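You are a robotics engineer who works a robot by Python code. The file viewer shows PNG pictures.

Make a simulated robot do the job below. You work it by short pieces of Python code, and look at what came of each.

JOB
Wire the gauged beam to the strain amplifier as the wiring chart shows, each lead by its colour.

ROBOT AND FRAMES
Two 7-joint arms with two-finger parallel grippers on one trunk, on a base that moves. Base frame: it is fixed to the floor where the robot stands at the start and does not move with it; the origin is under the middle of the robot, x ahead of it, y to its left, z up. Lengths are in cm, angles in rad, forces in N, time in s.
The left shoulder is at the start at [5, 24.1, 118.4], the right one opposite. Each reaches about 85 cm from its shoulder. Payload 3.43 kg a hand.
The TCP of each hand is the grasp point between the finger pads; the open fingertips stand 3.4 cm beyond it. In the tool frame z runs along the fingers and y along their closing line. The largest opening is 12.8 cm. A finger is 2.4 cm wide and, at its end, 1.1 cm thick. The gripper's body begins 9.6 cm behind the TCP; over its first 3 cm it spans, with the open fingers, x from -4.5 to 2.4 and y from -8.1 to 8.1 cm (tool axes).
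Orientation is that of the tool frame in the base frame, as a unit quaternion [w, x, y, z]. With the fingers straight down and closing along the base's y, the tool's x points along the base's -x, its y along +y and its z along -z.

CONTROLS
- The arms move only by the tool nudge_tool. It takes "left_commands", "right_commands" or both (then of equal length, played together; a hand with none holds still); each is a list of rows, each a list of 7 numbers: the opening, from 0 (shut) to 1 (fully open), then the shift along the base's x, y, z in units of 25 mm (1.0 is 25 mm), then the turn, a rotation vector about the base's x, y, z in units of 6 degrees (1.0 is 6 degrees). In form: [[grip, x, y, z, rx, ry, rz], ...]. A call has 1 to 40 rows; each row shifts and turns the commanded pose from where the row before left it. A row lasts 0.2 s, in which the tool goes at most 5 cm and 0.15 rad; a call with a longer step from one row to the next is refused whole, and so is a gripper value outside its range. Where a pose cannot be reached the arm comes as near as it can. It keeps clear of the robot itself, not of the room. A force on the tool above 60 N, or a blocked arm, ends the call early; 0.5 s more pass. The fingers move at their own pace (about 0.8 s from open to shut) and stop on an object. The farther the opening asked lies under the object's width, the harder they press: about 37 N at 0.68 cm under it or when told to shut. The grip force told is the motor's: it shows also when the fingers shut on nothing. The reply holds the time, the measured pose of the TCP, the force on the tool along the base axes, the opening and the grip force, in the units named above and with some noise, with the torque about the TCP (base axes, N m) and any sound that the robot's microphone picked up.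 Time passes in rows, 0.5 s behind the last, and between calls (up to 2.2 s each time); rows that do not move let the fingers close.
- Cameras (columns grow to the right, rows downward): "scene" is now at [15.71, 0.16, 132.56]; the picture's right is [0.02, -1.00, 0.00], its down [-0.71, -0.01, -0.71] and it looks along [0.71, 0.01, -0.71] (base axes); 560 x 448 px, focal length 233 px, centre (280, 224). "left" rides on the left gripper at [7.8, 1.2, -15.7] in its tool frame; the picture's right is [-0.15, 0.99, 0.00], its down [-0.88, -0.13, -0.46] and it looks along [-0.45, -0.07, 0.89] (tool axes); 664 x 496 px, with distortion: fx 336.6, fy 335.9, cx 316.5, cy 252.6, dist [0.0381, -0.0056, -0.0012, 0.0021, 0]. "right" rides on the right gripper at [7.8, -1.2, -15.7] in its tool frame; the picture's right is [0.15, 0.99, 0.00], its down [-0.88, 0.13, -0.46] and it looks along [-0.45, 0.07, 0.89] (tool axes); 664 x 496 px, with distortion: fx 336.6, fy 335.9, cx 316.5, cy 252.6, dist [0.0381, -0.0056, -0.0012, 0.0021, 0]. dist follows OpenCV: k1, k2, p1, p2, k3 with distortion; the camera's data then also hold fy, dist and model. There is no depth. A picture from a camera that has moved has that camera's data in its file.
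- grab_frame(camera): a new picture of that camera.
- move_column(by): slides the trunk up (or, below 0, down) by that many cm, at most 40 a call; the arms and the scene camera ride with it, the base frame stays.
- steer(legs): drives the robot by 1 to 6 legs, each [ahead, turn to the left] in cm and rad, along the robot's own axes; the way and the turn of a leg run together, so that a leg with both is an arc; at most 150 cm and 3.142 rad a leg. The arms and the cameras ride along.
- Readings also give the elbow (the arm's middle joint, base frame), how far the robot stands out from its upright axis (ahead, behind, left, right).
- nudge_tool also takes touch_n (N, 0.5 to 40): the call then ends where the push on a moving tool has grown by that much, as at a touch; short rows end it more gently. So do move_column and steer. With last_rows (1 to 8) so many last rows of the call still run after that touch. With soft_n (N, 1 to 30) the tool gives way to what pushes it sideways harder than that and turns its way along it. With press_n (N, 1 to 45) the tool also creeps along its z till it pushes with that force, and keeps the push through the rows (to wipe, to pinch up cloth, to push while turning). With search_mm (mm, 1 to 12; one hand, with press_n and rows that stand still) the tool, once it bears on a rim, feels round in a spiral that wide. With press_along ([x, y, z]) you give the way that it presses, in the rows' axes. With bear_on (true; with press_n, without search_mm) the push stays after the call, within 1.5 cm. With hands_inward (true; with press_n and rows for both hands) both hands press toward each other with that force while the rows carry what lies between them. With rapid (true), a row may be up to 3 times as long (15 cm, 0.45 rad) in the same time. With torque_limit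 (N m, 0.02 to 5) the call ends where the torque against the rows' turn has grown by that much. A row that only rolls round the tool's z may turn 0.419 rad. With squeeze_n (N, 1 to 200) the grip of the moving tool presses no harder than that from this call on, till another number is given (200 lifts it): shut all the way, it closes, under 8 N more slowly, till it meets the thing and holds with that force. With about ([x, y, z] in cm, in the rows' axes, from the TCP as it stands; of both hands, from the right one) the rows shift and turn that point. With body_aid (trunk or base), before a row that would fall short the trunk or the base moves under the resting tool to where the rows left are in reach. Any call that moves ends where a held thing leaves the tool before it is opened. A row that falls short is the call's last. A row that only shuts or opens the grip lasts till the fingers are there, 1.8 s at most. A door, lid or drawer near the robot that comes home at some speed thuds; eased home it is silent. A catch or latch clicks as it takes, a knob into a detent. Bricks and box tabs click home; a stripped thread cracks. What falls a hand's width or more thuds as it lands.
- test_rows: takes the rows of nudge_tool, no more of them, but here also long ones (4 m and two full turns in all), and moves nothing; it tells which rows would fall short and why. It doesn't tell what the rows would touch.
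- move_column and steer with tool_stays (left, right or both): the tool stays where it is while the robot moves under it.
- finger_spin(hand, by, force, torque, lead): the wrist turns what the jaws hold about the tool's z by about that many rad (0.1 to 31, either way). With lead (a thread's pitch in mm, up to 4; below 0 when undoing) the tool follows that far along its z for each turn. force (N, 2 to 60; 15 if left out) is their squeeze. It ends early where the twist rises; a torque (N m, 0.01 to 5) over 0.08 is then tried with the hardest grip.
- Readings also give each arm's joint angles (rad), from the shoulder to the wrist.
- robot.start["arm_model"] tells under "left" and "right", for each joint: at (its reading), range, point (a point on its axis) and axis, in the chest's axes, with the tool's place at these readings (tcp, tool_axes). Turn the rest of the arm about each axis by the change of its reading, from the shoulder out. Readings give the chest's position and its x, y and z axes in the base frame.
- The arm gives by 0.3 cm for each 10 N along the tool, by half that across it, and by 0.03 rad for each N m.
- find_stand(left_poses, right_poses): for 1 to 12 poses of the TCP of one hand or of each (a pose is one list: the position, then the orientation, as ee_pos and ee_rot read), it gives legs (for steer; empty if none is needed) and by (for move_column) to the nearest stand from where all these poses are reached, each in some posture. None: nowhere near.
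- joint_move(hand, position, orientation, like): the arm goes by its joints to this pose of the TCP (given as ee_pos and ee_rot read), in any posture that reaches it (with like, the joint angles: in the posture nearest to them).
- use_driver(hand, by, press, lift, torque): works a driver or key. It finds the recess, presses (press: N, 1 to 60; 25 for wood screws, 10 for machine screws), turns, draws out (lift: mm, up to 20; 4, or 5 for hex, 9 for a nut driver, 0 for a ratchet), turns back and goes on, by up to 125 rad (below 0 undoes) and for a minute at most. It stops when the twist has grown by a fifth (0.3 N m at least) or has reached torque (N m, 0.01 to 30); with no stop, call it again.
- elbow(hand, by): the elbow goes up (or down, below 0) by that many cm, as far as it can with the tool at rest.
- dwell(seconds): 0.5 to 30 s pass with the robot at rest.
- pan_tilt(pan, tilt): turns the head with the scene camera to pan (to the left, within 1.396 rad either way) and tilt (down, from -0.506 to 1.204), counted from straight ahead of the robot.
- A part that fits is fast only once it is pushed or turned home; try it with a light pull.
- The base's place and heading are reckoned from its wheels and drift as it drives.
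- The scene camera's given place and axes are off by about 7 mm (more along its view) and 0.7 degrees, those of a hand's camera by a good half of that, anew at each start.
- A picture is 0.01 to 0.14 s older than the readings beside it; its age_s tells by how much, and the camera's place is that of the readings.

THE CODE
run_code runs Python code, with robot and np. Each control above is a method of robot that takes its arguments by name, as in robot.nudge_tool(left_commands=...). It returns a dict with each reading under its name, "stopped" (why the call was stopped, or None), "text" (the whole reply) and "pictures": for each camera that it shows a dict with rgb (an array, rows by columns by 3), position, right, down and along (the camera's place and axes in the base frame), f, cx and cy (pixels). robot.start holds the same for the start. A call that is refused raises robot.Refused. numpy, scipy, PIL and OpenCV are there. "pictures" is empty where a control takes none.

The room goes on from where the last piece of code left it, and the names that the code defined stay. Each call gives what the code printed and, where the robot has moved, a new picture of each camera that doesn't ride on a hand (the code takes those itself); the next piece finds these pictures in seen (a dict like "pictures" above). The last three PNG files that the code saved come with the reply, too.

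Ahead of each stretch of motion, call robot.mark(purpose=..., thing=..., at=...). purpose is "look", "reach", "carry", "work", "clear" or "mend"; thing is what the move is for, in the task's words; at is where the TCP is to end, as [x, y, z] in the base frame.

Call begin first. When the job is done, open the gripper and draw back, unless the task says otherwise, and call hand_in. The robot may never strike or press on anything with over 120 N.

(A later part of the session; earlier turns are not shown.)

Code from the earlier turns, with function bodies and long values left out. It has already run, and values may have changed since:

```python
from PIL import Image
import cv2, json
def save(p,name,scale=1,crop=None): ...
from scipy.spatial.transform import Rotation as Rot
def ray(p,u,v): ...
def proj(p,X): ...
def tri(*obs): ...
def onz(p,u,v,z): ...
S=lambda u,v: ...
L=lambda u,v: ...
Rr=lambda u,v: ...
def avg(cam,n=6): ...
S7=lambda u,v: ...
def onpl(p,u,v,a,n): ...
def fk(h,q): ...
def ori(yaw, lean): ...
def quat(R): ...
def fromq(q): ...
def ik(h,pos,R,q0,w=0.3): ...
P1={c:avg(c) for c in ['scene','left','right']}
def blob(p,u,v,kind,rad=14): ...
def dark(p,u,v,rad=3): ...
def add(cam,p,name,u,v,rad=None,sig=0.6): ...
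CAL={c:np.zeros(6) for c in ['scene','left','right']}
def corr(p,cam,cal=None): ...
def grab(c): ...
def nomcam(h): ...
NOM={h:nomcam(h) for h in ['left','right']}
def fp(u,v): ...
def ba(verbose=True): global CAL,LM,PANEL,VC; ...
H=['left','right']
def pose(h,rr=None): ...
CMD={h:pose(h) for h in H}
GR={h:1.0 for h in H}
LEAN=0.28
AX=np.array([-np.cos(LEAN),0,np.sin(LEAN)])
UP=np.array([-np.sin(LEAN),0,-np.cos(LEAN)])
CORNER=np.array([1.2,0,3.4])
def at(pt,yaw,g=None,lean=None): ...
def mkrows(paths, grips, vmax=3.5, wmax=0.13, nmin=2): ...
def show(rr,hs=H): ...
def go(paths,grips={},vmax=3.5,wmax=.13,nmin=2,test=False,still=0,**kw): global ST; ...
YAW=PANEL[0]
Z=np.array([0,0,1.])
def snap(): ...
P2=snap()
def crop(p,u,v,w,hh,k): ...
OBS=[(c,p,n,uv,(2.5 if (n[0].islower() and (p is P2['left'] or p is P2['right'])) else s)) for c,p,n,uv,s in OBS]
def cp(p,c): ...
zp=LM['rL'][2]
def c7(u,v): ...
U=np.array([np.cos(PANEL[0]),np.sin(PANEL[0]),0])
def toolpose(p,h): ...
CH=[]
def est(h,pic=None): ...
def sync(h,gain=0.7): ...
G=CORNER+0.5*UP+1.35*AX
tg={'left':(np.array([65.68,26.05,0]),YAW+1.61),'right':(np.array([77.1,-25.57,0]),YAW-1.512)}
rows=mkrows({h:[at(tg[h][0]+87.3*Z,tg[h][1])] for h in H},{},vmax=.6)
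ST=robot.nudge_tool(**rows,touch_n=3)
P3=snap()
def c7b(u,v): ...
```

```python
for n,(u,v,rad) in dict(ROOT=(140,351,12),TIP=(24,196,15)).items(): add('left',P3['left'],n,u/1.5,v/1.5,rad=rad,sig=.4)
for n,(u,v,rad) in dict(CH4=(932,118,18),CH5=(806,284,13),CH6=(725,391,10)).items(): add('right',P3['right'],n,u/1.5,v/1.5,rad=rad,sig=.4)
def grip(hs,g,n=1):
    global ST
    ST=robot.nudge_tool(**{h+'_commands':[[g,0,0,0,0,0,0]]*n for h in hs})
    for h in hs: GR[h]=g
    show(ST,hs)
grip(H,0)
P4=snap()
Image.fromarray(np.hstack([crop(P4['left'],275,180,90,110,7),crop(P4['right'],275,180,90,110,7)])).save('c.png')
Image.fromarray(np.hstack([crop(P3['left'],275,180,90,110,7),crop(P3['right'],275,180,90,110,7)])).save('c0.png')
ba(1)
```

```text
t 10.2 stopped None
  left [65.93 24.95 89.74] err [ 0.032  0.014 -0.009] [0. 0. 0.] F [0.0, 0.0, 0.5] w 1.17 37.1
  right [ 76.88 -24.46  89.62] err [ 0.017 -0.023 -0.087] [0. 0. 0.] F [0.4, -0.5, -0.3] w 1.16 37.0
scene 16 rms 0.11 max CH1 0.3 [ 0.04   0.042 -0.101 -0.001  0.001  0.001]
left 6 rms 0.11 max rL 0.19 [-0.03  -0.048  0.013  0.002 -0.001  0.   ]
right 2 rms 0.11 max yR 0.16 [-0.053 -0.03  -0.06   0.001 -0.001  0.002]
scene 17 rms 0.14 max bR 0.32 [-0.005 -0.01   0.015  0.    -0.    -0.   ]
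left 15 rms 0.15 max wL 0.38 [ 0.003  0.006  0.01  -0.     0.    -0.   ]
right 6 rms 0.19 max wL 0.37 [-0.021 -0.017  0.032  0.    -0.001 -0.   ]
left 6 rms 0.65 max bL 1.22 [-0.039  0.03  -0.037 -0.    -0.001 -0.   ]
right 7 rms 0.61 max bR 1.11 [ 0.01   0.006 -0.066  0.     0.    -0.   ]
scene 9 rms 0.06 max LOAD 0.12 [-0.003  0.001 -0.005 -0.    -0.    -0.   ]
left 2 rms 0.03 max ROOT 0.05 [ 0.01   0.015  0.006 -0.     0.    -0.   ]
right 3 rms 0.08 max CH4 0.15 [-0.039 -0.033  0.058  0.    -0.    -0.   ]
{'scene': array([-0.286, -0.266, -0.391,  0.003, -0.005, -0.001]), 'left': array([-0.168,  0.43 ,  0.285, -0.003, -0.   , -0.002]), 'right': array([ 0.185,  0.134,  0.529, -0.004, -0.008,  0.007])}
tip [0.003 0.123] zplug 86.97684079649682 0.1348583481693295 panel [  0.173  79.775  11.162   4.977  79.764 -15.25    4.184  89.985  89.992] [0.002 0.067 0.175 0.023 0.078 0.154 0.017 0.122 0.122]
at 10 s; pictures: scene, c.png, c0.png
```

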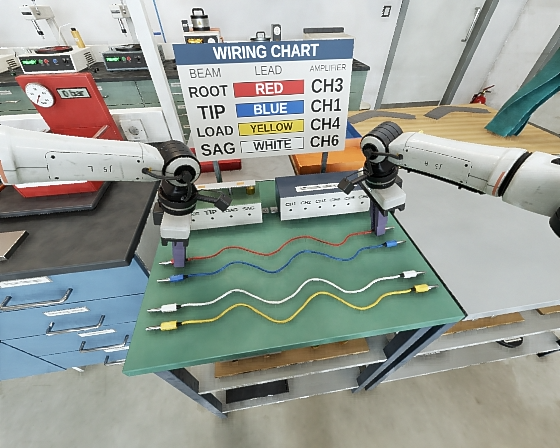

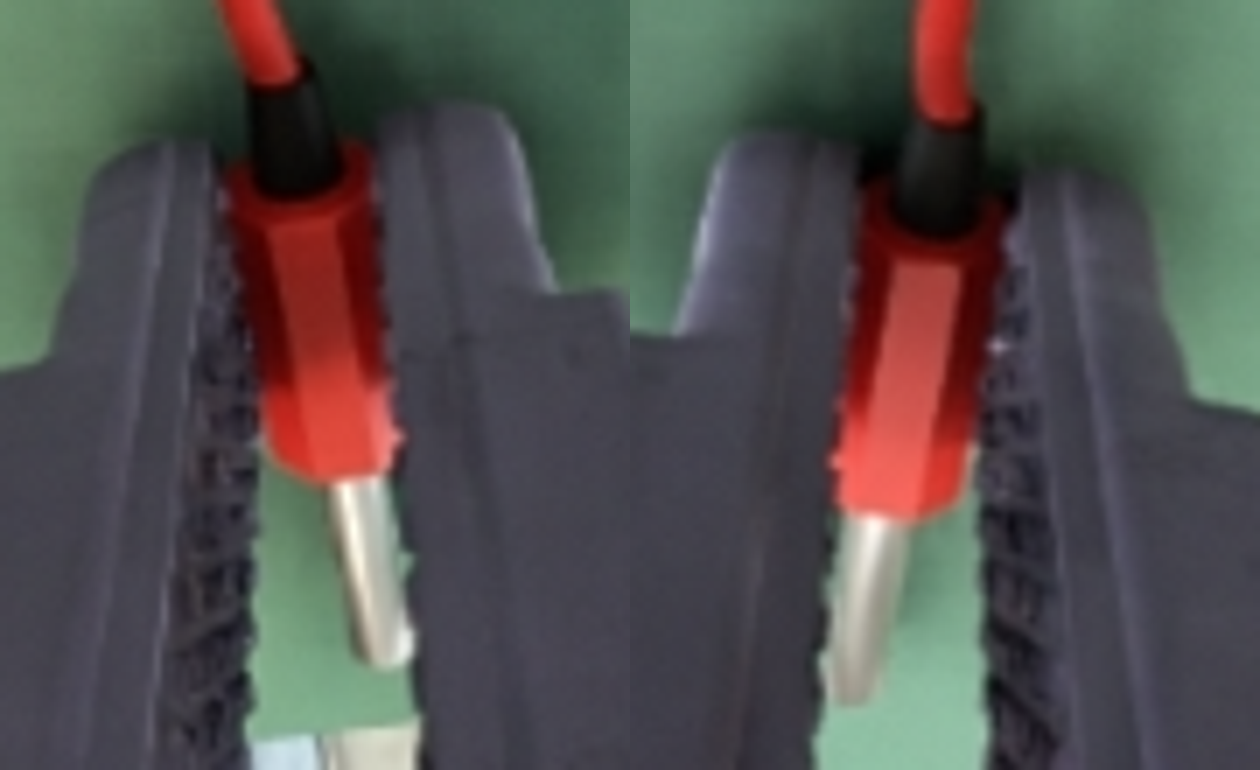

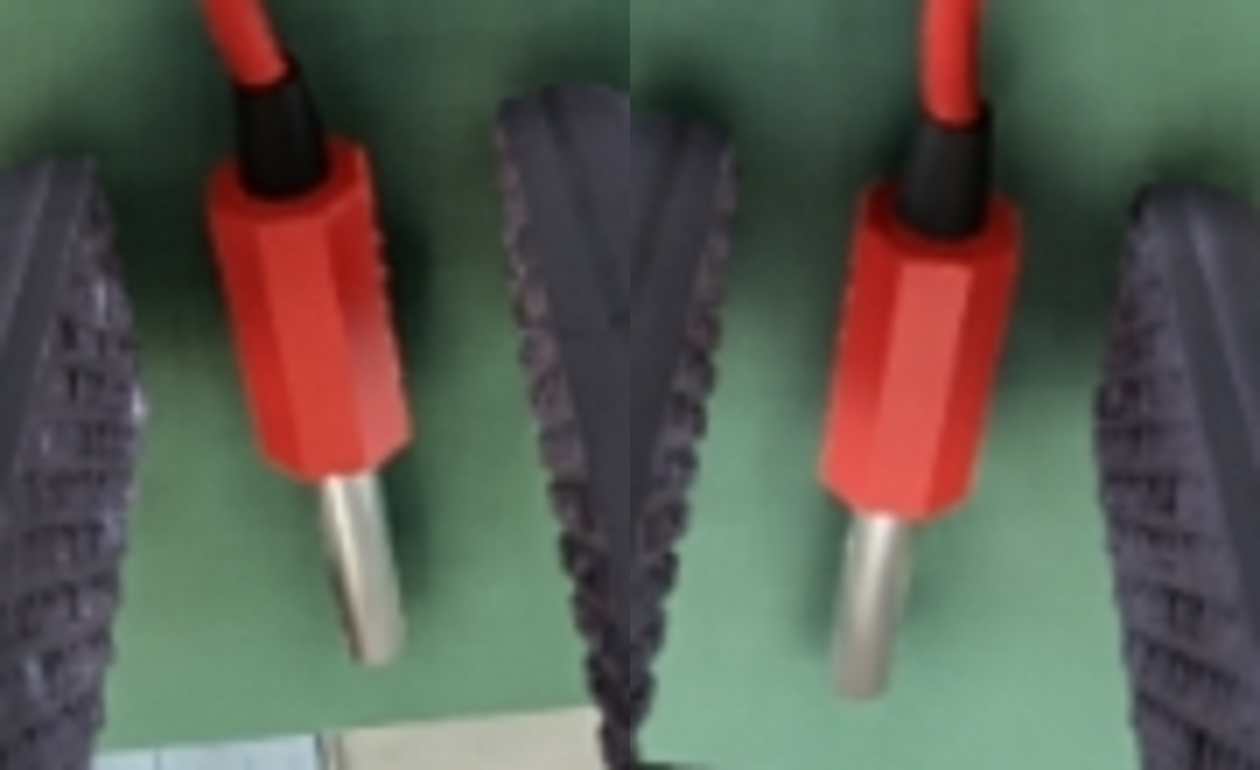

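```python
def c7c(u,v): return np.array([275+(u%630)/7-.5,180+v/7-.5])
TIPPX={'left':c7c(386,657),'right':c7c(854,695)}
ZP=86.92
TIPT={}
for h in H:
    p,R=est(h);hgt=ZP-(p+R.apply(CORNER))[2]
    TIPT[h]=onpl(corr(NOM[h],h),*TIPPX[h],CORNER+hgt*UP,UP);print(h,hgt,TIPT[h],(TIPT[h]-CORNER)@AX)
YAW=PANEL[0];U=np.array([np.cos(YAW),np.sin(YAW),0]);V=np.array([-U[1],U[0],0])
def yawof(R):
    a=R.apply(AX);return np.arctan2(a[1],a[0])
def carry_path(h,sock,gap=1.5,hi=1.0):
    p0,R0=CMD[h];g0=p0+R0.apply(G);y0=yawof(R0)
    pe,Re=at(LM[sock]-gap*U,YAW,TIPT[h]);ge=pe+Re.apply(G)
    a=g0+.06*(ge-g0);a[2]=g0[2]+2.5
    b=g0+.6*(ge-g0);b[2]=ge[2]+hi
    return [at(a,y0+.04*(YAW-y0)),at(b,y0+.65*(YAW-y0)),(pe,Re)]
SK={'left':'ROOT','right':'CH3'}
paths={h:carry_path(h,SK[h]) for h in H}
rows=mkrows(paths,{},2.5);t=robot.test_rows(**rows)['text'];print(t)
if t.startswith('every'):
    robot.mark(purpose="carry",thing="red lead",at=list(paths['left'][-1][0]))
    go(paths,vmax=2.5)
P5=snap();save(P5['left'],'l.png',1.5);save(P5['right'],'r.png',1.5)
def closeup(PP,name='c.png'): Image.fromarray(np.hstack([crop(PP['left'],275,180,90,135,7),crop(PP['right'],275,180,90,135,7)])).save(name)
closeup(P5)
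```

```text
left 0.7768494163974111 [-4.525  0.057  4.238] 5.734113441513232
right 0.8176326567993044 [-4.615 -0.017  4.221] 5.815553640924126
every row is in reach
t 14.0 stopped None
  left [69.76 23.38 92.81] err [-0.008 -0.05   0.002] [0.007 0.003 0.005] F [0.3, 0.3, 0.8] w 1.17 36.6
  right [ 75.64 -10.81  92.65] err [ 0.006 -0.035 -0.123] [-0.001 -0.006 -0.003] F [-0.2, -0.5, 0.3] w 1.16 37.1
at 14 s; pictures: scene, l.png, r.png, c.png
```

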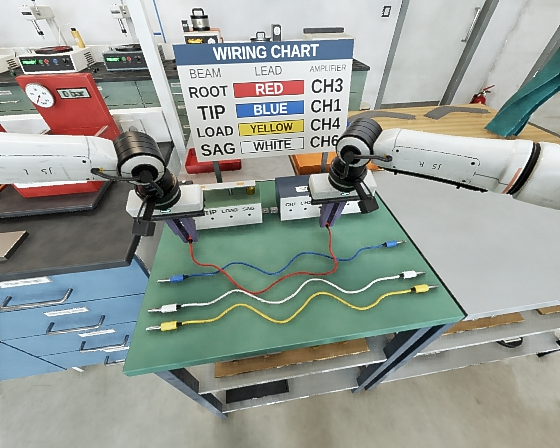

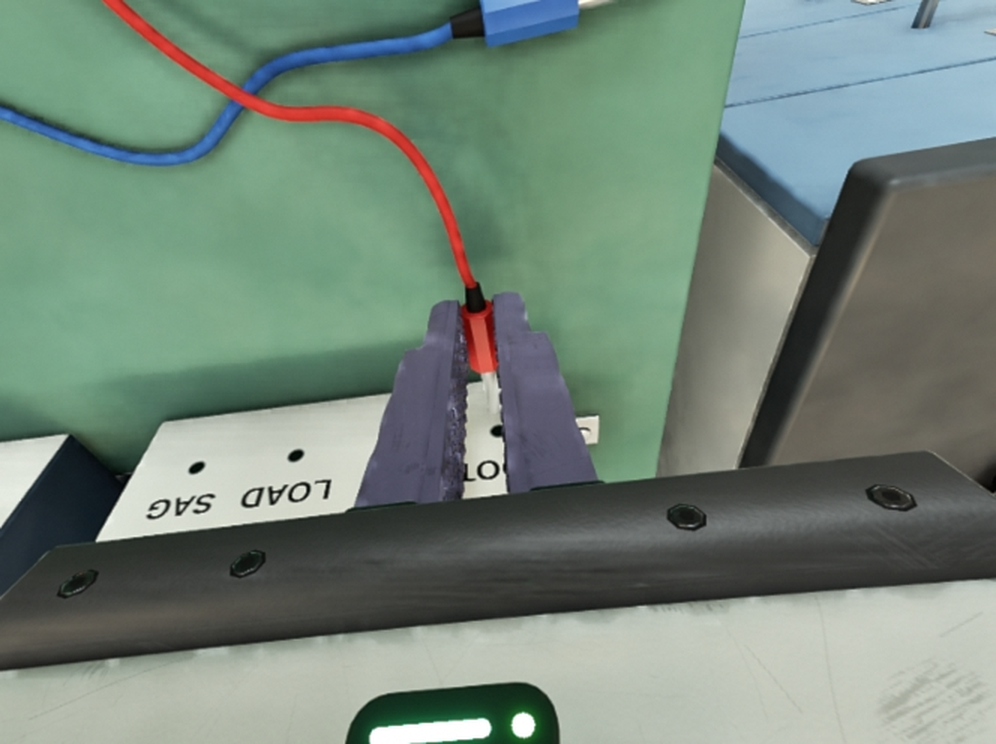

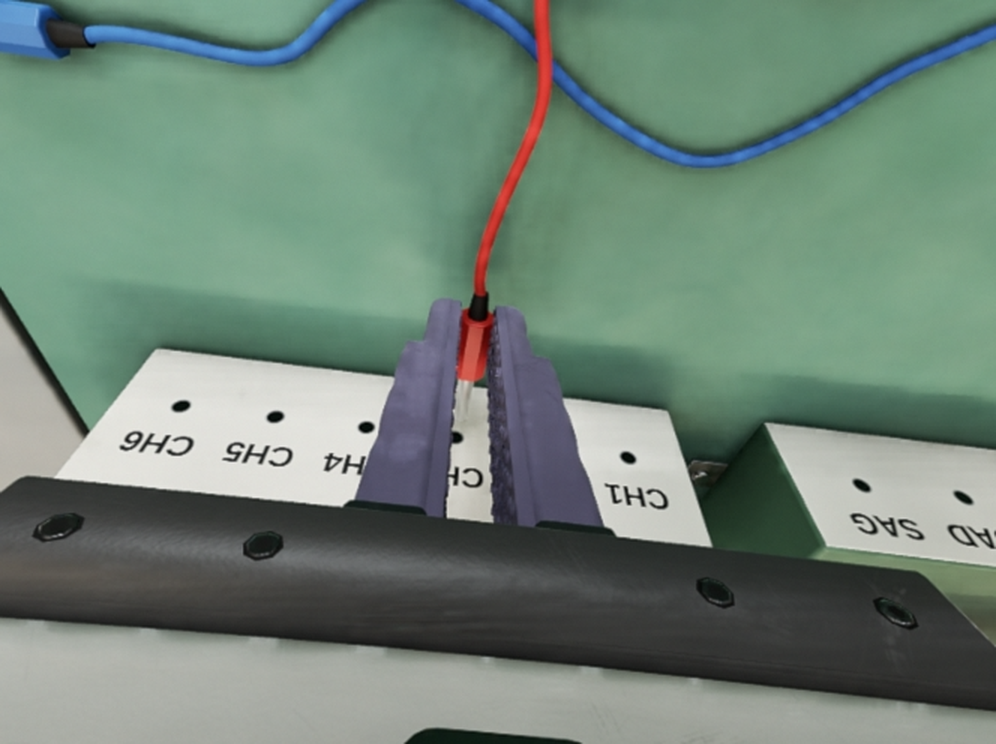

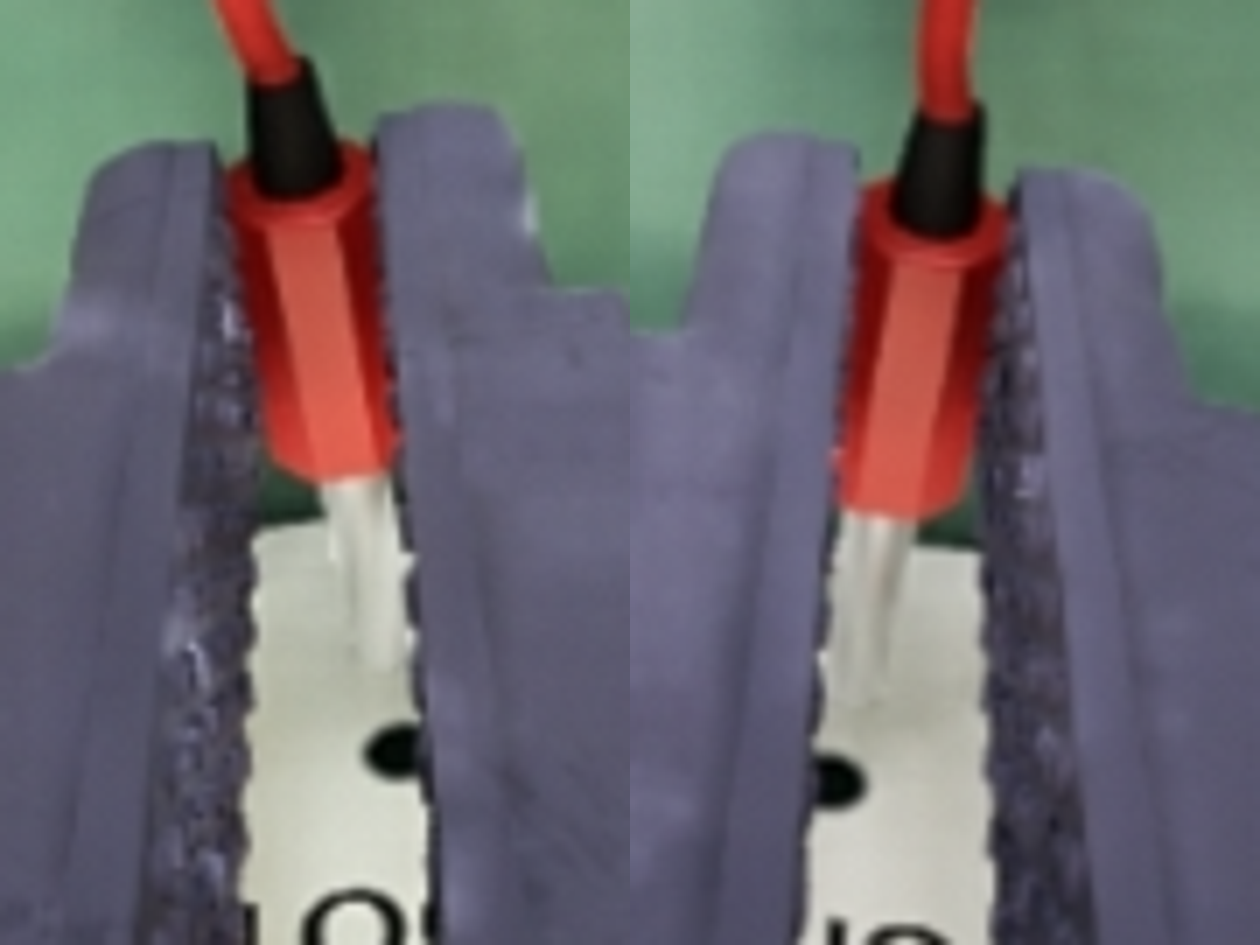

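```python
def addsock(p,h,names):
    for n in names:
        uv=proj(corr(p,h),LM[n]);add(h,p,n,*uv,rad=9,sig=.3)
addsock(P5['left'],'left',['LOAD','SAG']);addsock(P5['right'],'right',['CH6','CH5','CH1','SAG','LOAD'])
OBS.append(('left',P5['left'],'ROOT',c7c(400,751),.5));OBS.append(('right',P5['right'],'CH3',c7c(830,781),.5))
ba(1)
def offs(h,p,sock,uv=None):
    # socket minus tip, in (u,v,z)
    c=cp(p,h);M=np.stack([c['right'],c['down'],c['along']],1);n=corr(NOM[h],h);N=np.stack([n['right'],n['down'],n['along']],1)
    tip=c['position']+M@N.T@(TIPT[h]-n['position']);s=LM[sock]
    if uv is not None:
        o,d=ray(c,*uv);s=o+d*((s-o)@d)
    e=s-tip;return np.array([e@U,e@V,e[2]])
for h,uv in [('left',c7c(400,751)),('right',c7c(830,781))]:
    p,R=est(h);e=LM[SK[h]]-p-R.apply(TIPT[h])
    print(h,offs(h,P5[h],SK[h]),offs(h,P5[h],SK[h],uv),[e@U,e@V,e[2]])
```

```text
moved right LOAD [641.805 331.375] (np.float64(643.5783064538145), np.float64(332.3281612104996))
scene 16 rms 0.12 max CH1 0.29 [ 0.038  0.04  -0.105 -0.001  0.001  0.001]
left 6 rms 0.11 max rL 0.19 [-0.027 -0.051  0.012  0.002 -0.001  0.   ]
right 2 rms 0.1 max yR 0.13 [-0.051 -0.034 -0.041  0.001 -0.001  0.002]
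scene 17 rms 0.14 max bR 0.34 [-0.005 -0.01   0.013  0.    -0.    -0.   ]
left 15 rms 0.15 max wL 0.37 [ 0.007  0.005  0.011 -0.     0.    -0.   ]
right 6 rms 0.19 max wL 0.39 [-0.021 -0.021  0.042  0.    -0.001 -0.   ]
left 6 rms 0.63 max bL 1.2 [-0.043  0.032 -0.029 -0.    -0.001 -0.   ]
right 7 rms 0.59 max yR 1.09 [ 0.015 -0.002 -0.053  0.     0.    -0.   ]
scene 9 rms 0.06 max CH4 0.11 [-0.003  0.001 -0.004 -0.    -0.    -0.   ]
left 2 rms 0.04 max TIP 0.04 [ 0.007  0.011  0.019 -0.     0.    -0.   ]
right 3 rms 0.1 max CH4 0.16 [-0.031 -0.044  0.08   0.    -0.    -0.001]
left 3 rms 0.06 max ROOT 0.12 [-0.009  0.008 -0.016 -0.    -0.     0.   ]
right 6 rms 0.08 max CH3 0.17 [-0.005  0.018 -0.043 -0.     0.     0.   ]
{'scene': array([-0.304, -0.291, -0.379,  0.002, -0.005, -0.001]), 'left': array([-0.173,  0.431,  0.274, -0.003, -0.   , -0.002]), 'right': array([ 0.179,  0.127,  0.508, -0.005, -0.008,  0.007])}
tip [-0.     0.127] zplug 86.97381478682439 0.12093476361637767 panel [  0.173  79.805  11.171   4.982  79.775 -15.243   4.185  89.95   89.971] [0.002 0.052 0.142 0.015 0.064 0.13  0.013 0.097 0.099]
left [ 1.472 -0.004 -0.033] [ 1.468 -0.012 -0.037] [np.float64(1.5337370179362662), np.float64(0.033305995013776), np.float64(-0.004359267529693511)]
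right [ 1.407 -0.108 -0.038] [ 1.399 -0.099 -0.047] [np.float64(1.4605266034723665), np.float64(0.017246857126927334), np.float64(0.024306106004595485)]
at 14 s; pictures: none, as the robot has not moved
```

```python
def feed(E,depth=.9,touch=5,v=.3):
    global ST
    rows={};n=int(np.ceil((max(e[0] for e in E.values())+depth)/v))
    for h,e in E.items():
        rows[h+'_commands']=[[0,*((U*(e[0]+depth)/n+(V*e[1]+Z*e[2])*(.5 if i<2 else 0))/2.5),0,0,0] for i in range(n)]
        CMD[h]=(CMD[h][0]+U*(e[0]+depth)+V*e[1]+Z*e[2],CMD[h][1])
    ST=robot.nudge_tool(**rows,touch_n=touch);rep(list(E))
def rep(hs=H):
    print('t',ST['t'],'stopped',ST['stopped'],{k:v for k,v in ST.items() if any(s in k for s in ['sound','mean','press','search','heard'])})
    for h in hs:
        p,R=est(h);e=p+R.apply(TIPT[h])-LM[SK[h]];F=np.array(ST[h+'_contact_force'])
        print(' ',h,'tip-socket',np.array([e@U,e@V,e[2]]),'F',np.array([F@U,F@V,F[2]]),'rot',(R*ori(YAW,LEAN).inv()).as_rotvec(),'w',ST[h+'_gripper_width'])
robot.mark(purpose="work",thing="red lead into ROOT and CH3",at=list(at(LM['ROOT']+3*U,YAW,TIPT['left'])[0]))
feed({'left':[1.47,-.01,-.03],'right':[1.42,-.09,-.04]})
P6=snap();closeup(P6)
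```

```text
t 16.1 stopped None {}
  left tip-socket [0.735 0.002 0.014] F [-1.897  1.346  1.8  ] rot [ 0.006 -0.002  0.002] w 1.17
  right tip-socket [ 0.812 -0.059 -0.035] F [-0.236 -0.771 -0.3  ] rot [-0.001 -0.002 -0.005] w 1.16
at 16 s; pictures: scene, c.png
```

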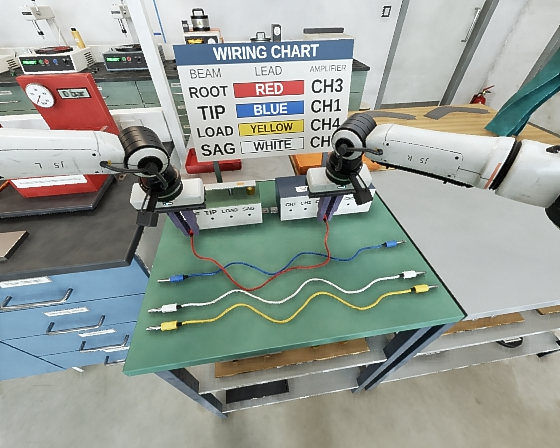

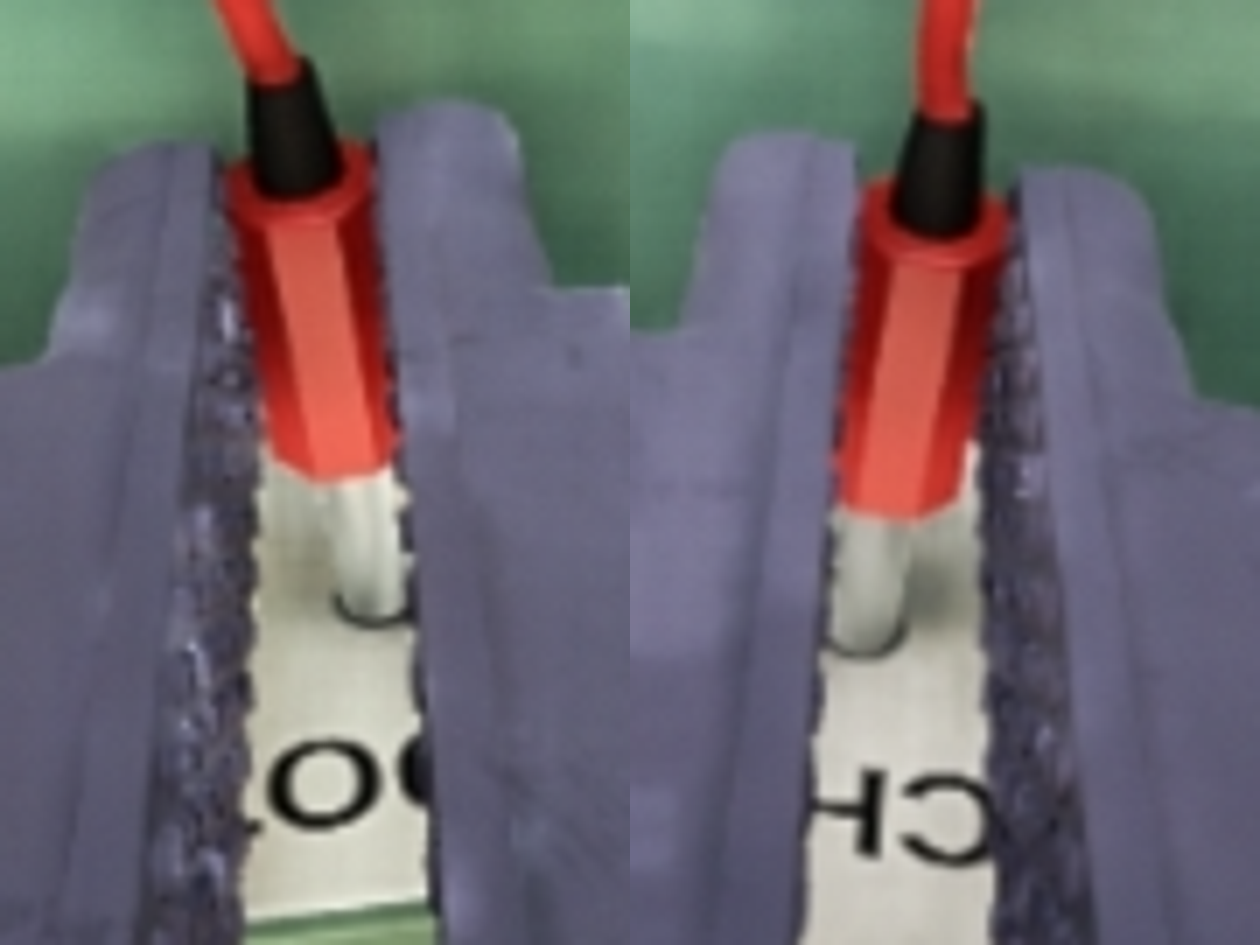

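```python
def press(hs,f=18,n=10,lat={}):
    global ST
    rows={h+'_commands':[[0,*(np.array(lat.get(h,[0,0,0]))/2.5),0,0,0]]+[[0]*7]*(n-1) for h in hs}
    ST=robot.nudge_tool(**rows,press_n=f,press_along=list(U));rep(hs)
press(H,lat={'left':V*.03+Z*.04})
print(ST['text'])
P7=snap();closeup(P7)
```

```text
t 18.5 stopped None {'left_mean force': [-7.8, -0.35, 1.53], 'right_mean force': [-8.07, -1.91, 1.61]}
  left tip-socket [ 2.744 -0.018 -0.017] F [-8.43   0.555  1.2  ] rot [0.005 0.011 0.   ] w 1.17
  right tip-socket [ 2.581 -0.098 -0.048] F [-10.178  -0.155   3.1  ] rot [-0.002  0.006 -0.003] w 1.16
t: 18.5
left_ee_pos: [74.02, 24.21, 92.8]
left_ee_rot: [0.134, -0.085, 0.987, 0.015]
left_contact_force: [-8.4, -0.9, 1.2]
left_mean force: [-7.8, -0.35, 1.53]
left_ft_torque: [0.05, 0.16, 0.08]
left_gripper_width: 1.17
left_grasp_force: 36.7
left_joint angles: [1.82, 0.677, -2.035, 1.543, -1.607, 1.138, -2.091]
left_elbow: [46.07, 42.01, 123.75]
right_ee_pos: [79.71, -10.14, 92.73]
right_ee_rot: [0.136, -0.084, 0.987, 0.011]
right_contact_force: [-10.0, -1.9, 3.1]
right_mean force: [-8.07, -1.91, 1.61]
right_ft_torque: [-0.06, 0.2, -0.03]
right_gripper_width: 1.16
right_grasp_force: 37.1
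right_joint angles: [1.562, 0.302, -1.665, 1.121, -1.709, 1.269, -2.459]
right_elbow: [51.82, -31.32, 118.13]
left joints allow a turn about the tool's z of: [0.873, -5.061]
right joints allow a turn about the tool's z of: [5.585, -0.524]
trunk travel left (down, up): [-35.5, 4.6]
robot x, y, heading: [16.31, -0.22, 0.002]
stands out: [65.4, 28.0, 49.4, 38.0]
chest position: [16.33, -0.16, 118.35]
chest axes: [[1.0, -0.0013, 0.0023], [0.0013, 1.0, 0.0004], [-0.0023, -0.0004, 1.0]]
head pan, tilt: [0.017, 0.785]
at 19 s; pictures: scene, c.png
```

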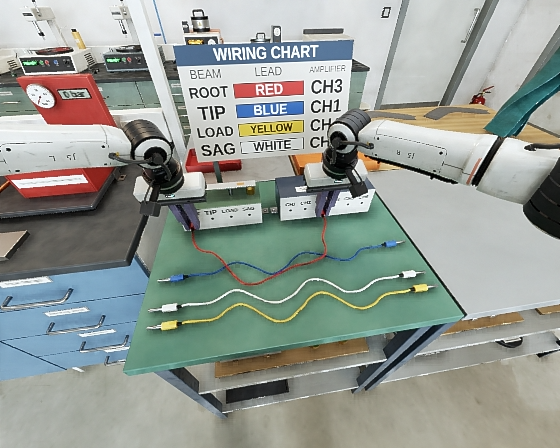

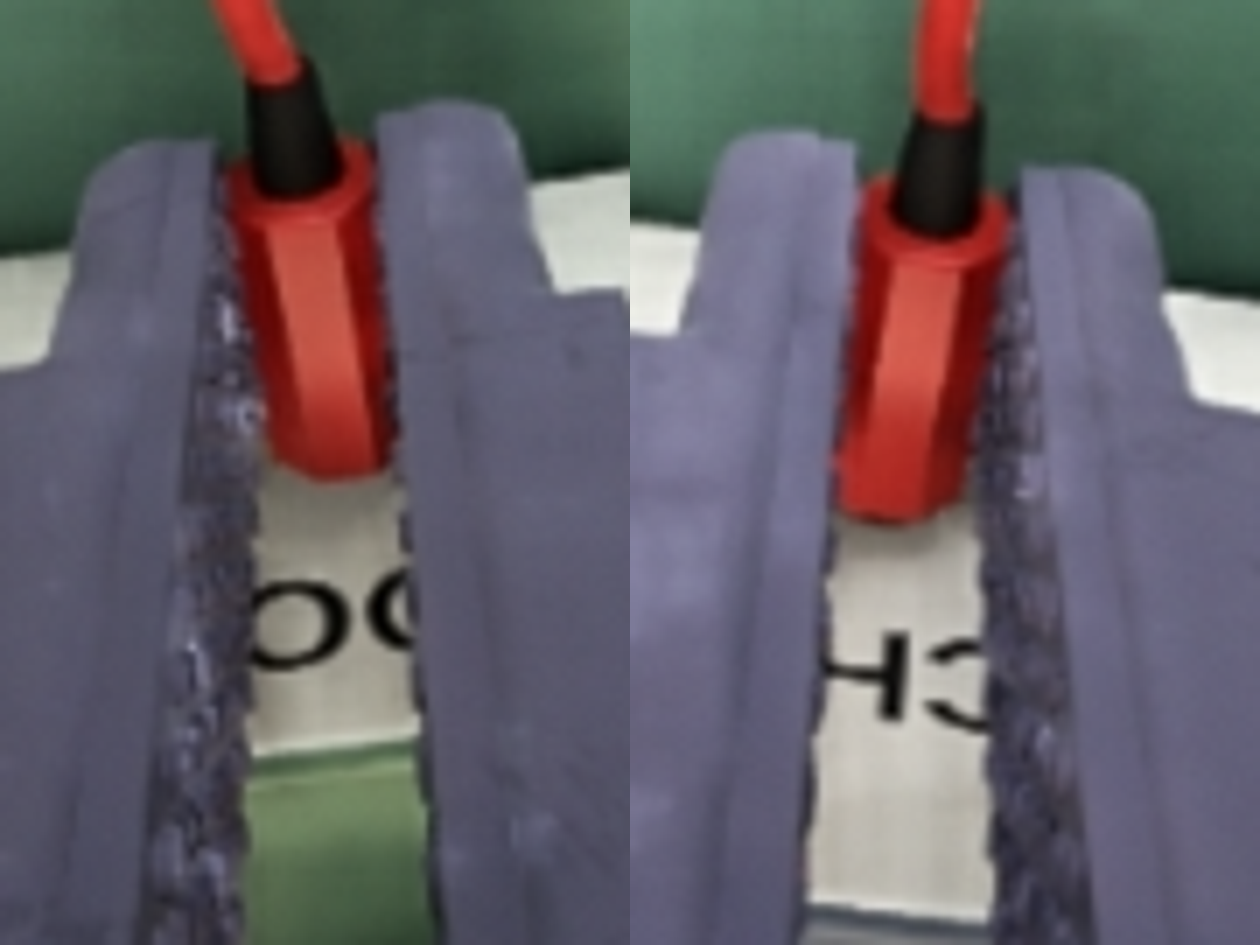

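```python
press(H,f=22,n=8)
P7=snap();closeup(P7);save(P7['left'],'l.png',1.5);save(P7['right'],'r.png',1.5)
```

```text
t 20.3 stopped None {'left_mean force': [-17.87, -1.84, 3.22], 'right_mean force': [-16.19, -3.76, 2.22], 'heard': 'snap, snap'}
  left tip-socket [ 2.955  0.003 -0.031] F [-21.82    1.772   2.8  ] rot [0.006 0.025 0.001] w 1.17
  right tip-socket [ 2.952 -0.09  -0.055] F [-22.935  -2.297   2.7  ] rot [-0.005  0.018 -0.001] w 1.16
at 20 s; pictures: scene, c.png, l.png, r.png
```

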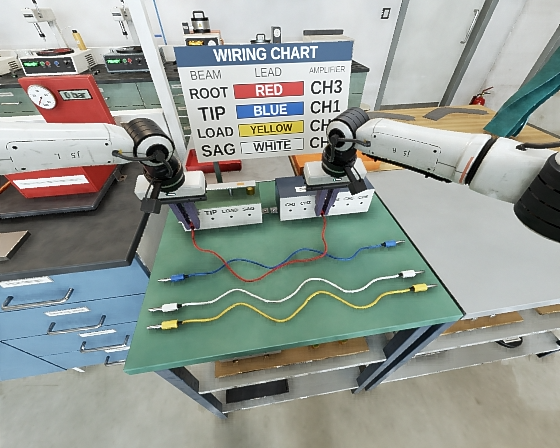

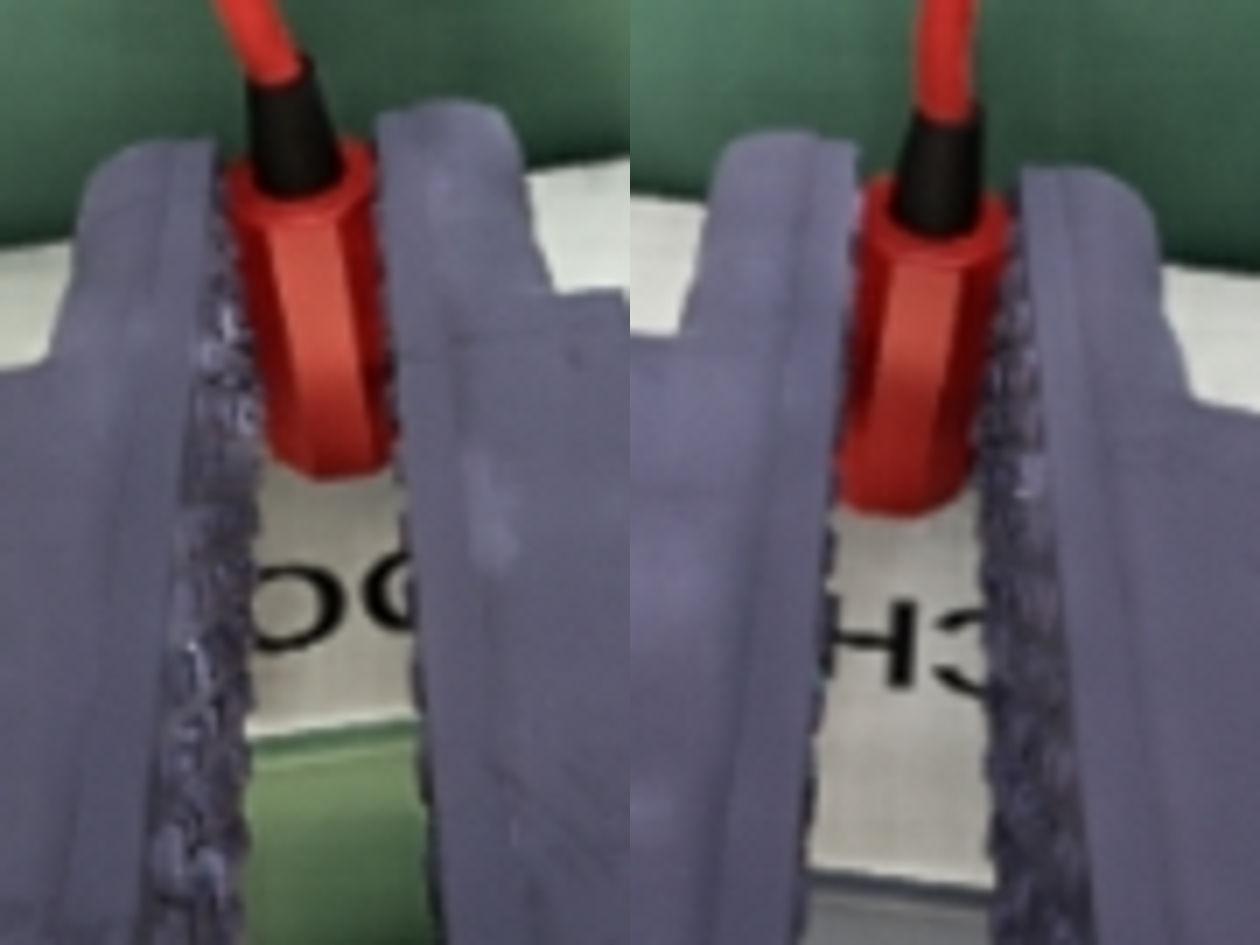

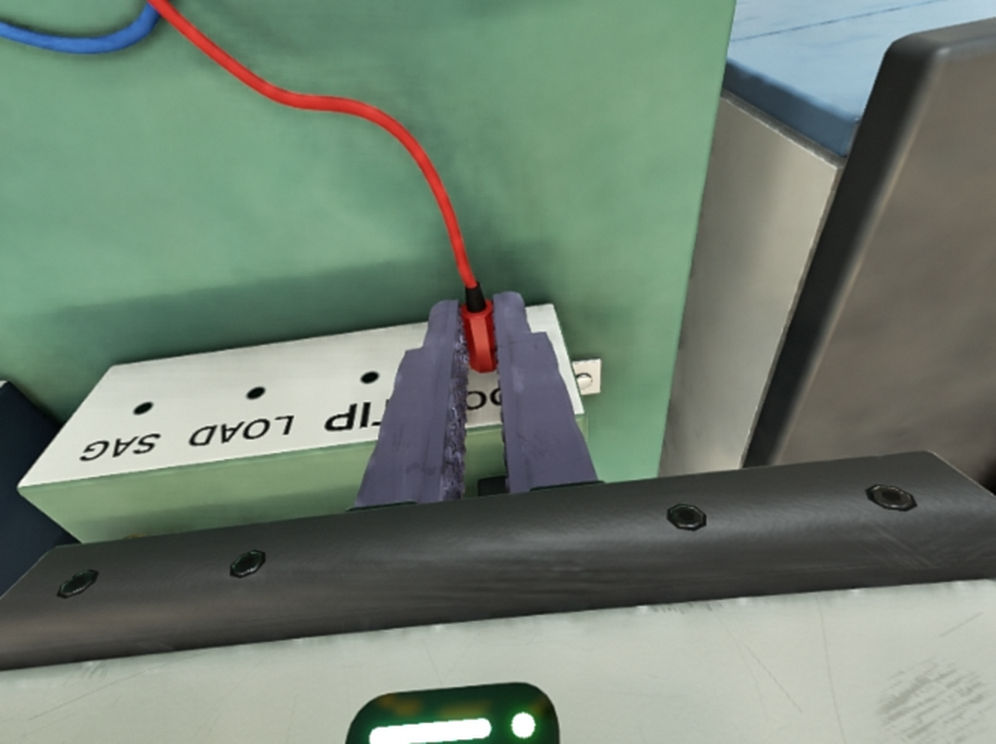

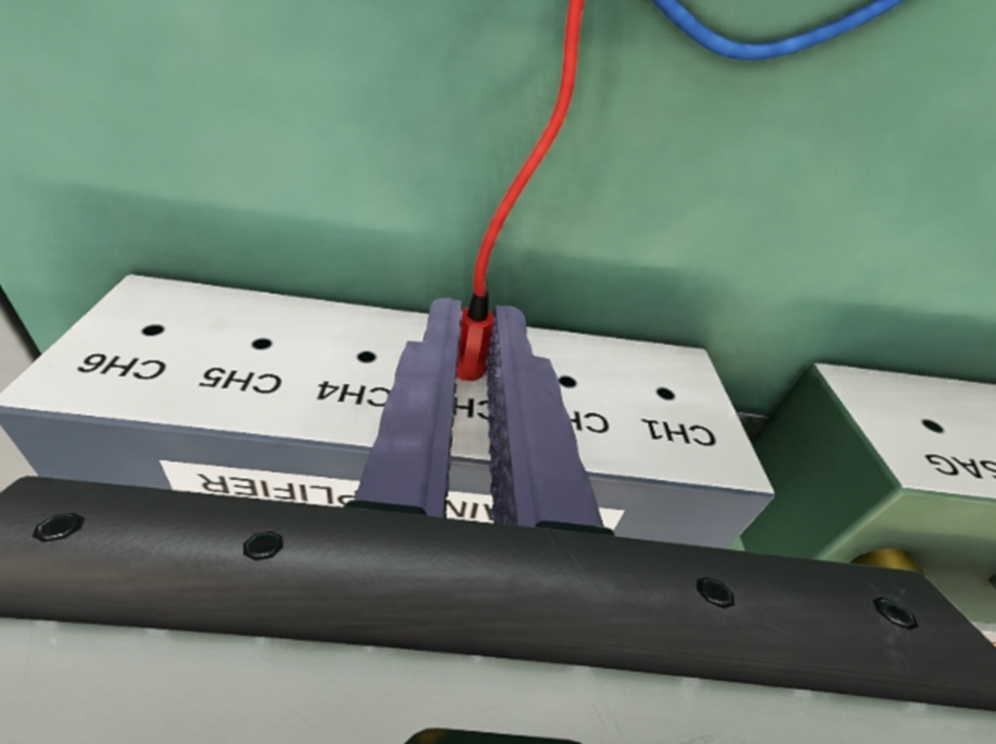

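```python
def back(d,n=2):
    global ST
    ST=robot.nudge_tool(**{h+'_commands':[[0,*(-U*x/n/2.5),0,0,0]]*n for h,x in d.items()});rep(list(d))
back({'left':.2,'right':.2})
```

```text
t 20.9 stopped None {}
  left tip-socket [ 2.937  0.065 -0.016] F [-18.744   1.947   4.1  ] rot [0.004 0.023 0.   ] w 1.17
  right tip-socket [ 2.93  -0.078 -0.03 ] F [-18.531  -0.324   1.6  ] rot [-0.004  0.018 -0.001] w 1.16
at 21 s; pictures: scene
```

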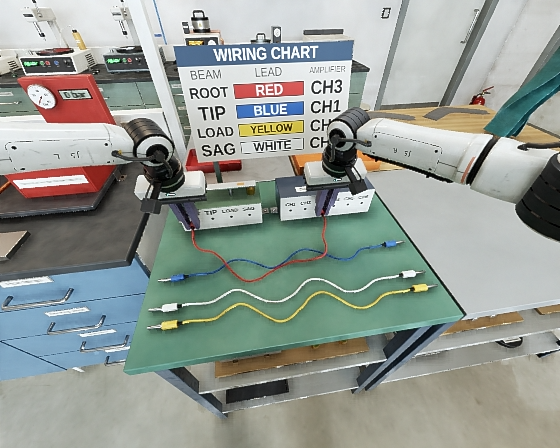

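```python
back({'left':.9,'right':.9},3)
def Fu(h): return np.array(ST[h+'_contact_force'])@U
if min(Fu(h) for h in H)<2: back({h:float(np.clip((3.5-Fu(h))/25,0,.3)) for h in H})
```

```text
t 21.7 stopped None {}
  left tip-socket [2.859 0.046 0.004] F [-3.049  1.14   2.2  ] rot [0.005 0.009 0.   ] w 1.17
  right tip-socket [ 2.918 -0.08  -0.024] F [-1.743 -0.102  0.   ] rot [ 0.004  0.001 -0.002] w 1.16
t 22.2 stopped None {}
  left tip-socket [ 2.864  0.011 -0.016] F [ 0.891  0.454 -0.7  ] rot [ 0.006  0.003 -0.002] w 1.17
  right tip-socket [ 2.953 -0.171 -0.055] F [ 2.137  0.034 -0.5  ] rot [ 0.003 -0.004 -0.004] w 1.16
at 22 s; pictures: scene
```

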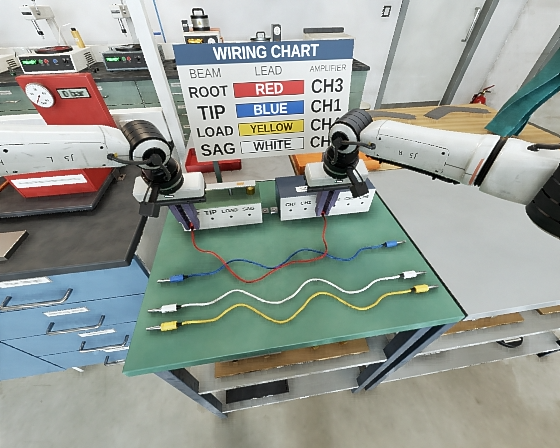

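```python
back({'left':.17,'right':.1},1)
P8=snap();closeup(P8);save(P8['scene'],'s.png',4,(130,190,450,350))
```

```text
t 22.7 stopped None {}
  left tip-socket [ 2.919 -0.022 -0.015] F [ 5.024 -0.876  0.5  ] rot [ 0.004 -0.004 -0.   ] w 1.17
  right tip-socket [ 2.969 -0.116  0.007] F [ 4.416 -0.871 -0.3  ] rot [ 0.003 -0.006 -0.004] w 1.16
at 23 s; pictures: scene, c.png, s.png
```

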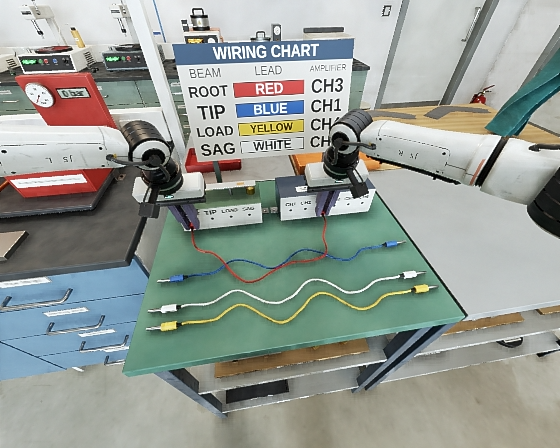

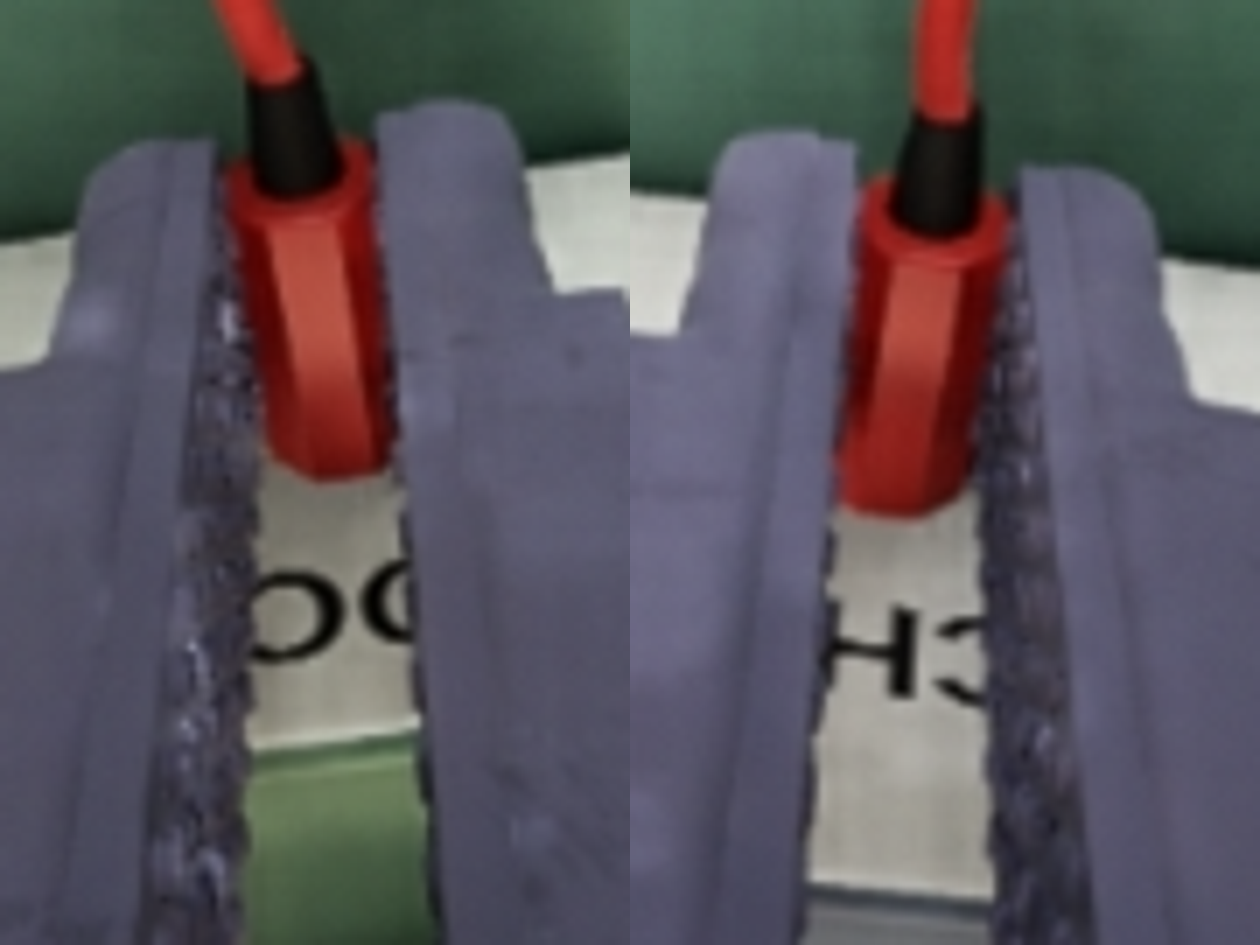

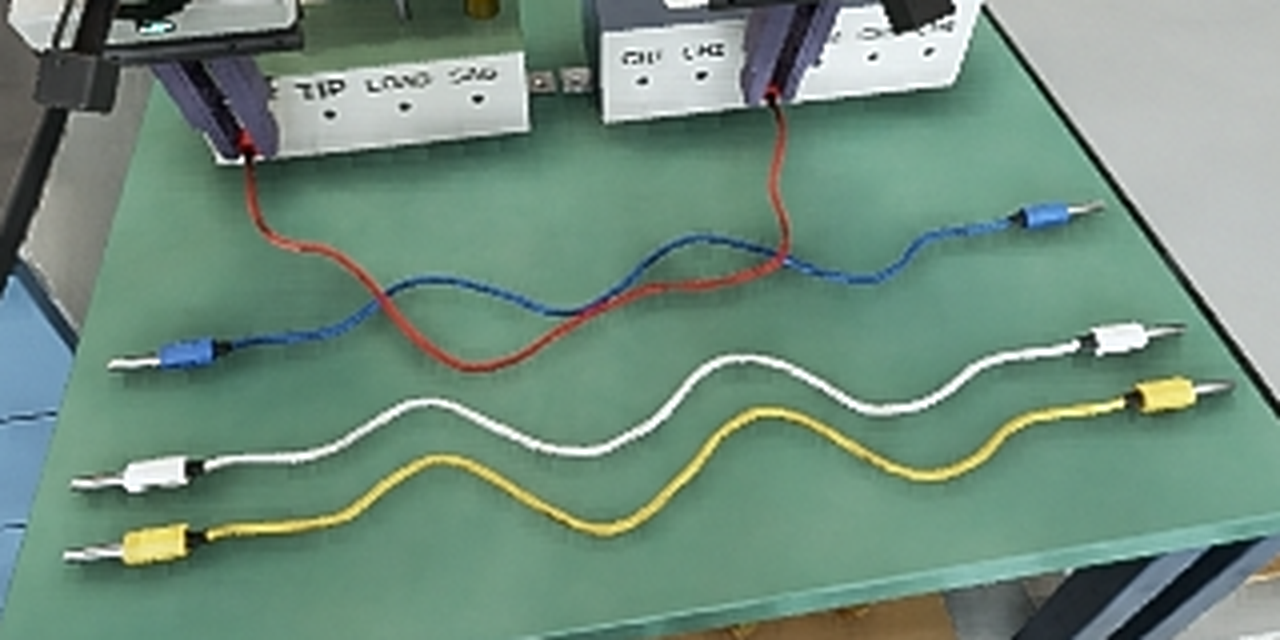

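```python
from scipy.optimize import minimize
ZP=86.95
def plugparts(x,y,yaw,z=None):
    a=np.array([np.cos(yaw),np.sin(yaw),0]);b=np.array([-a[1],a[0],0]);c=np.array([x,y,ZP if z is None else z])
    t=np.arange(8)*np.pi/4+np.pi/8
    ring=lambda s,r:c+a*s+r*(np.outer(np.cos(t),b)+np.outer(np.sin(t),Z))
    return [np.r_[ring(-1.4,.72),ring(1.4,.72)],np.r_[ring(1.4,.27),ring(4.1,.27),ring(4.4,.17)],np.r_[ring(-1.4,.4),ring(-2.4,.28)]]
def fitplug(p,cam,x0,draw=None):
    c=corr(p,cam);pts=np.vstack([proj(c,q) for q in plugparts(*x0)])
    lo=np.maximum(pts.min(0)-16,0).astype(int);hi=np.minimum(pts.max(0)+16,p['rgb'].shape[1::-1]).astype(int);k=5
    im=cv2.resize(p['rgb'][lo[1]:hi[1],lo[0]:hi[0]],None,fx=k,fy=k,interpolation=cv2.INTER_CUBIC);f=im.astype(float)+1
    g=(f[...,1]-np.maximum(f[...,0],f[...,2]))/f[...,1];bg=np.median(g);w=np.clip((bg*.55-g)/(bg*.3),-1,1)
    def polys(x): return [cv2.convexHull((((proj(c,q)-lo+.5)*k-.5)*16).astype(np.int32)) for q in plugparts(*x)]
    def cost(x):
        m=np.zeros(w.shape,np.uint8)
        for q in polys(x): cv2.fillConvexPoly(m,q,255,cv2.LINE_AA,4)
        return -(cv2.GaussianBlur(m.astype(np.float32),(0,0),3)*w).sum()/255
    x0=np.array(x0,float);s=minimize(cost,x0,method='Nelder-Mead',options=dict(initial_simplex=np.vstack([x0,x0+np.diag([.2,.2,.06])]),xatol=.003,fatol=1))
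    for q in polys(s.x): cv2.polylines(im,[q],True,(255,0,255),1,cv2.LINE_AA,4)
    if draw is not None: draw.append(im)
    return s.x
def sheet(ims,name):
    hh=max(i.shape[0] for i in ims);Image.fromarray(np.hstack([np.pad(i,((0,hh-i.shape[0]),(0,4),(0,0))) for i in ims])).save(name)
PL={};ims=[]
for h,s in [('left',1),('right',-1)]:
    for col in 'rbwy':
        n=col+h[0].upper();PL[n]=fitplug(P2[h],h,[*LM[n][:2],YAW+s*np.pi/2+.03],ims);print(n,PL[n],LM[n])
sheet(ims[:4],'a.png');sheet(ims[4:],'b.png')
for n in PL:
    if n[0]!='r':
        o=[o for o in OBS if o[1] is P1['scene'] and o[2]==n][0];print(n,blob(P6['scene'],*o[3],n[0],12)-o[3])
```

```text
rL [65.655 26.003  1.794] [65.627 26.188 86.974]
bL [60.858 24.614  1.789] [60.798 24.756 86.974]
wL [53.806 23.806  1.759] [53.737 24.058 86.974]
yL [50.265 22.561  1.767] [50.178 22.79  86.974]
rR [ 77.108 -25.605  -1.355] [ 77.145 -25.801  86.974]
bR [ 72.093 -27.104  -1.353] [ 72.072 -27.269  86.974]
wR [ 62.926 -28.385  -1.412] [ 62.891 -28.683  86.974]
yR [ 59.381 -29.598  -1.423] [ 59.329 -29.853  86.974]
bL [-0.11   0.355]
wL [0.122 0.271]
yL [0.091 0.285]
bR [0.073 0.333]
wR [-0.353  0.359]
yR [0.057 0.305]
at 23 s; pictures: a.png, b.png
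```

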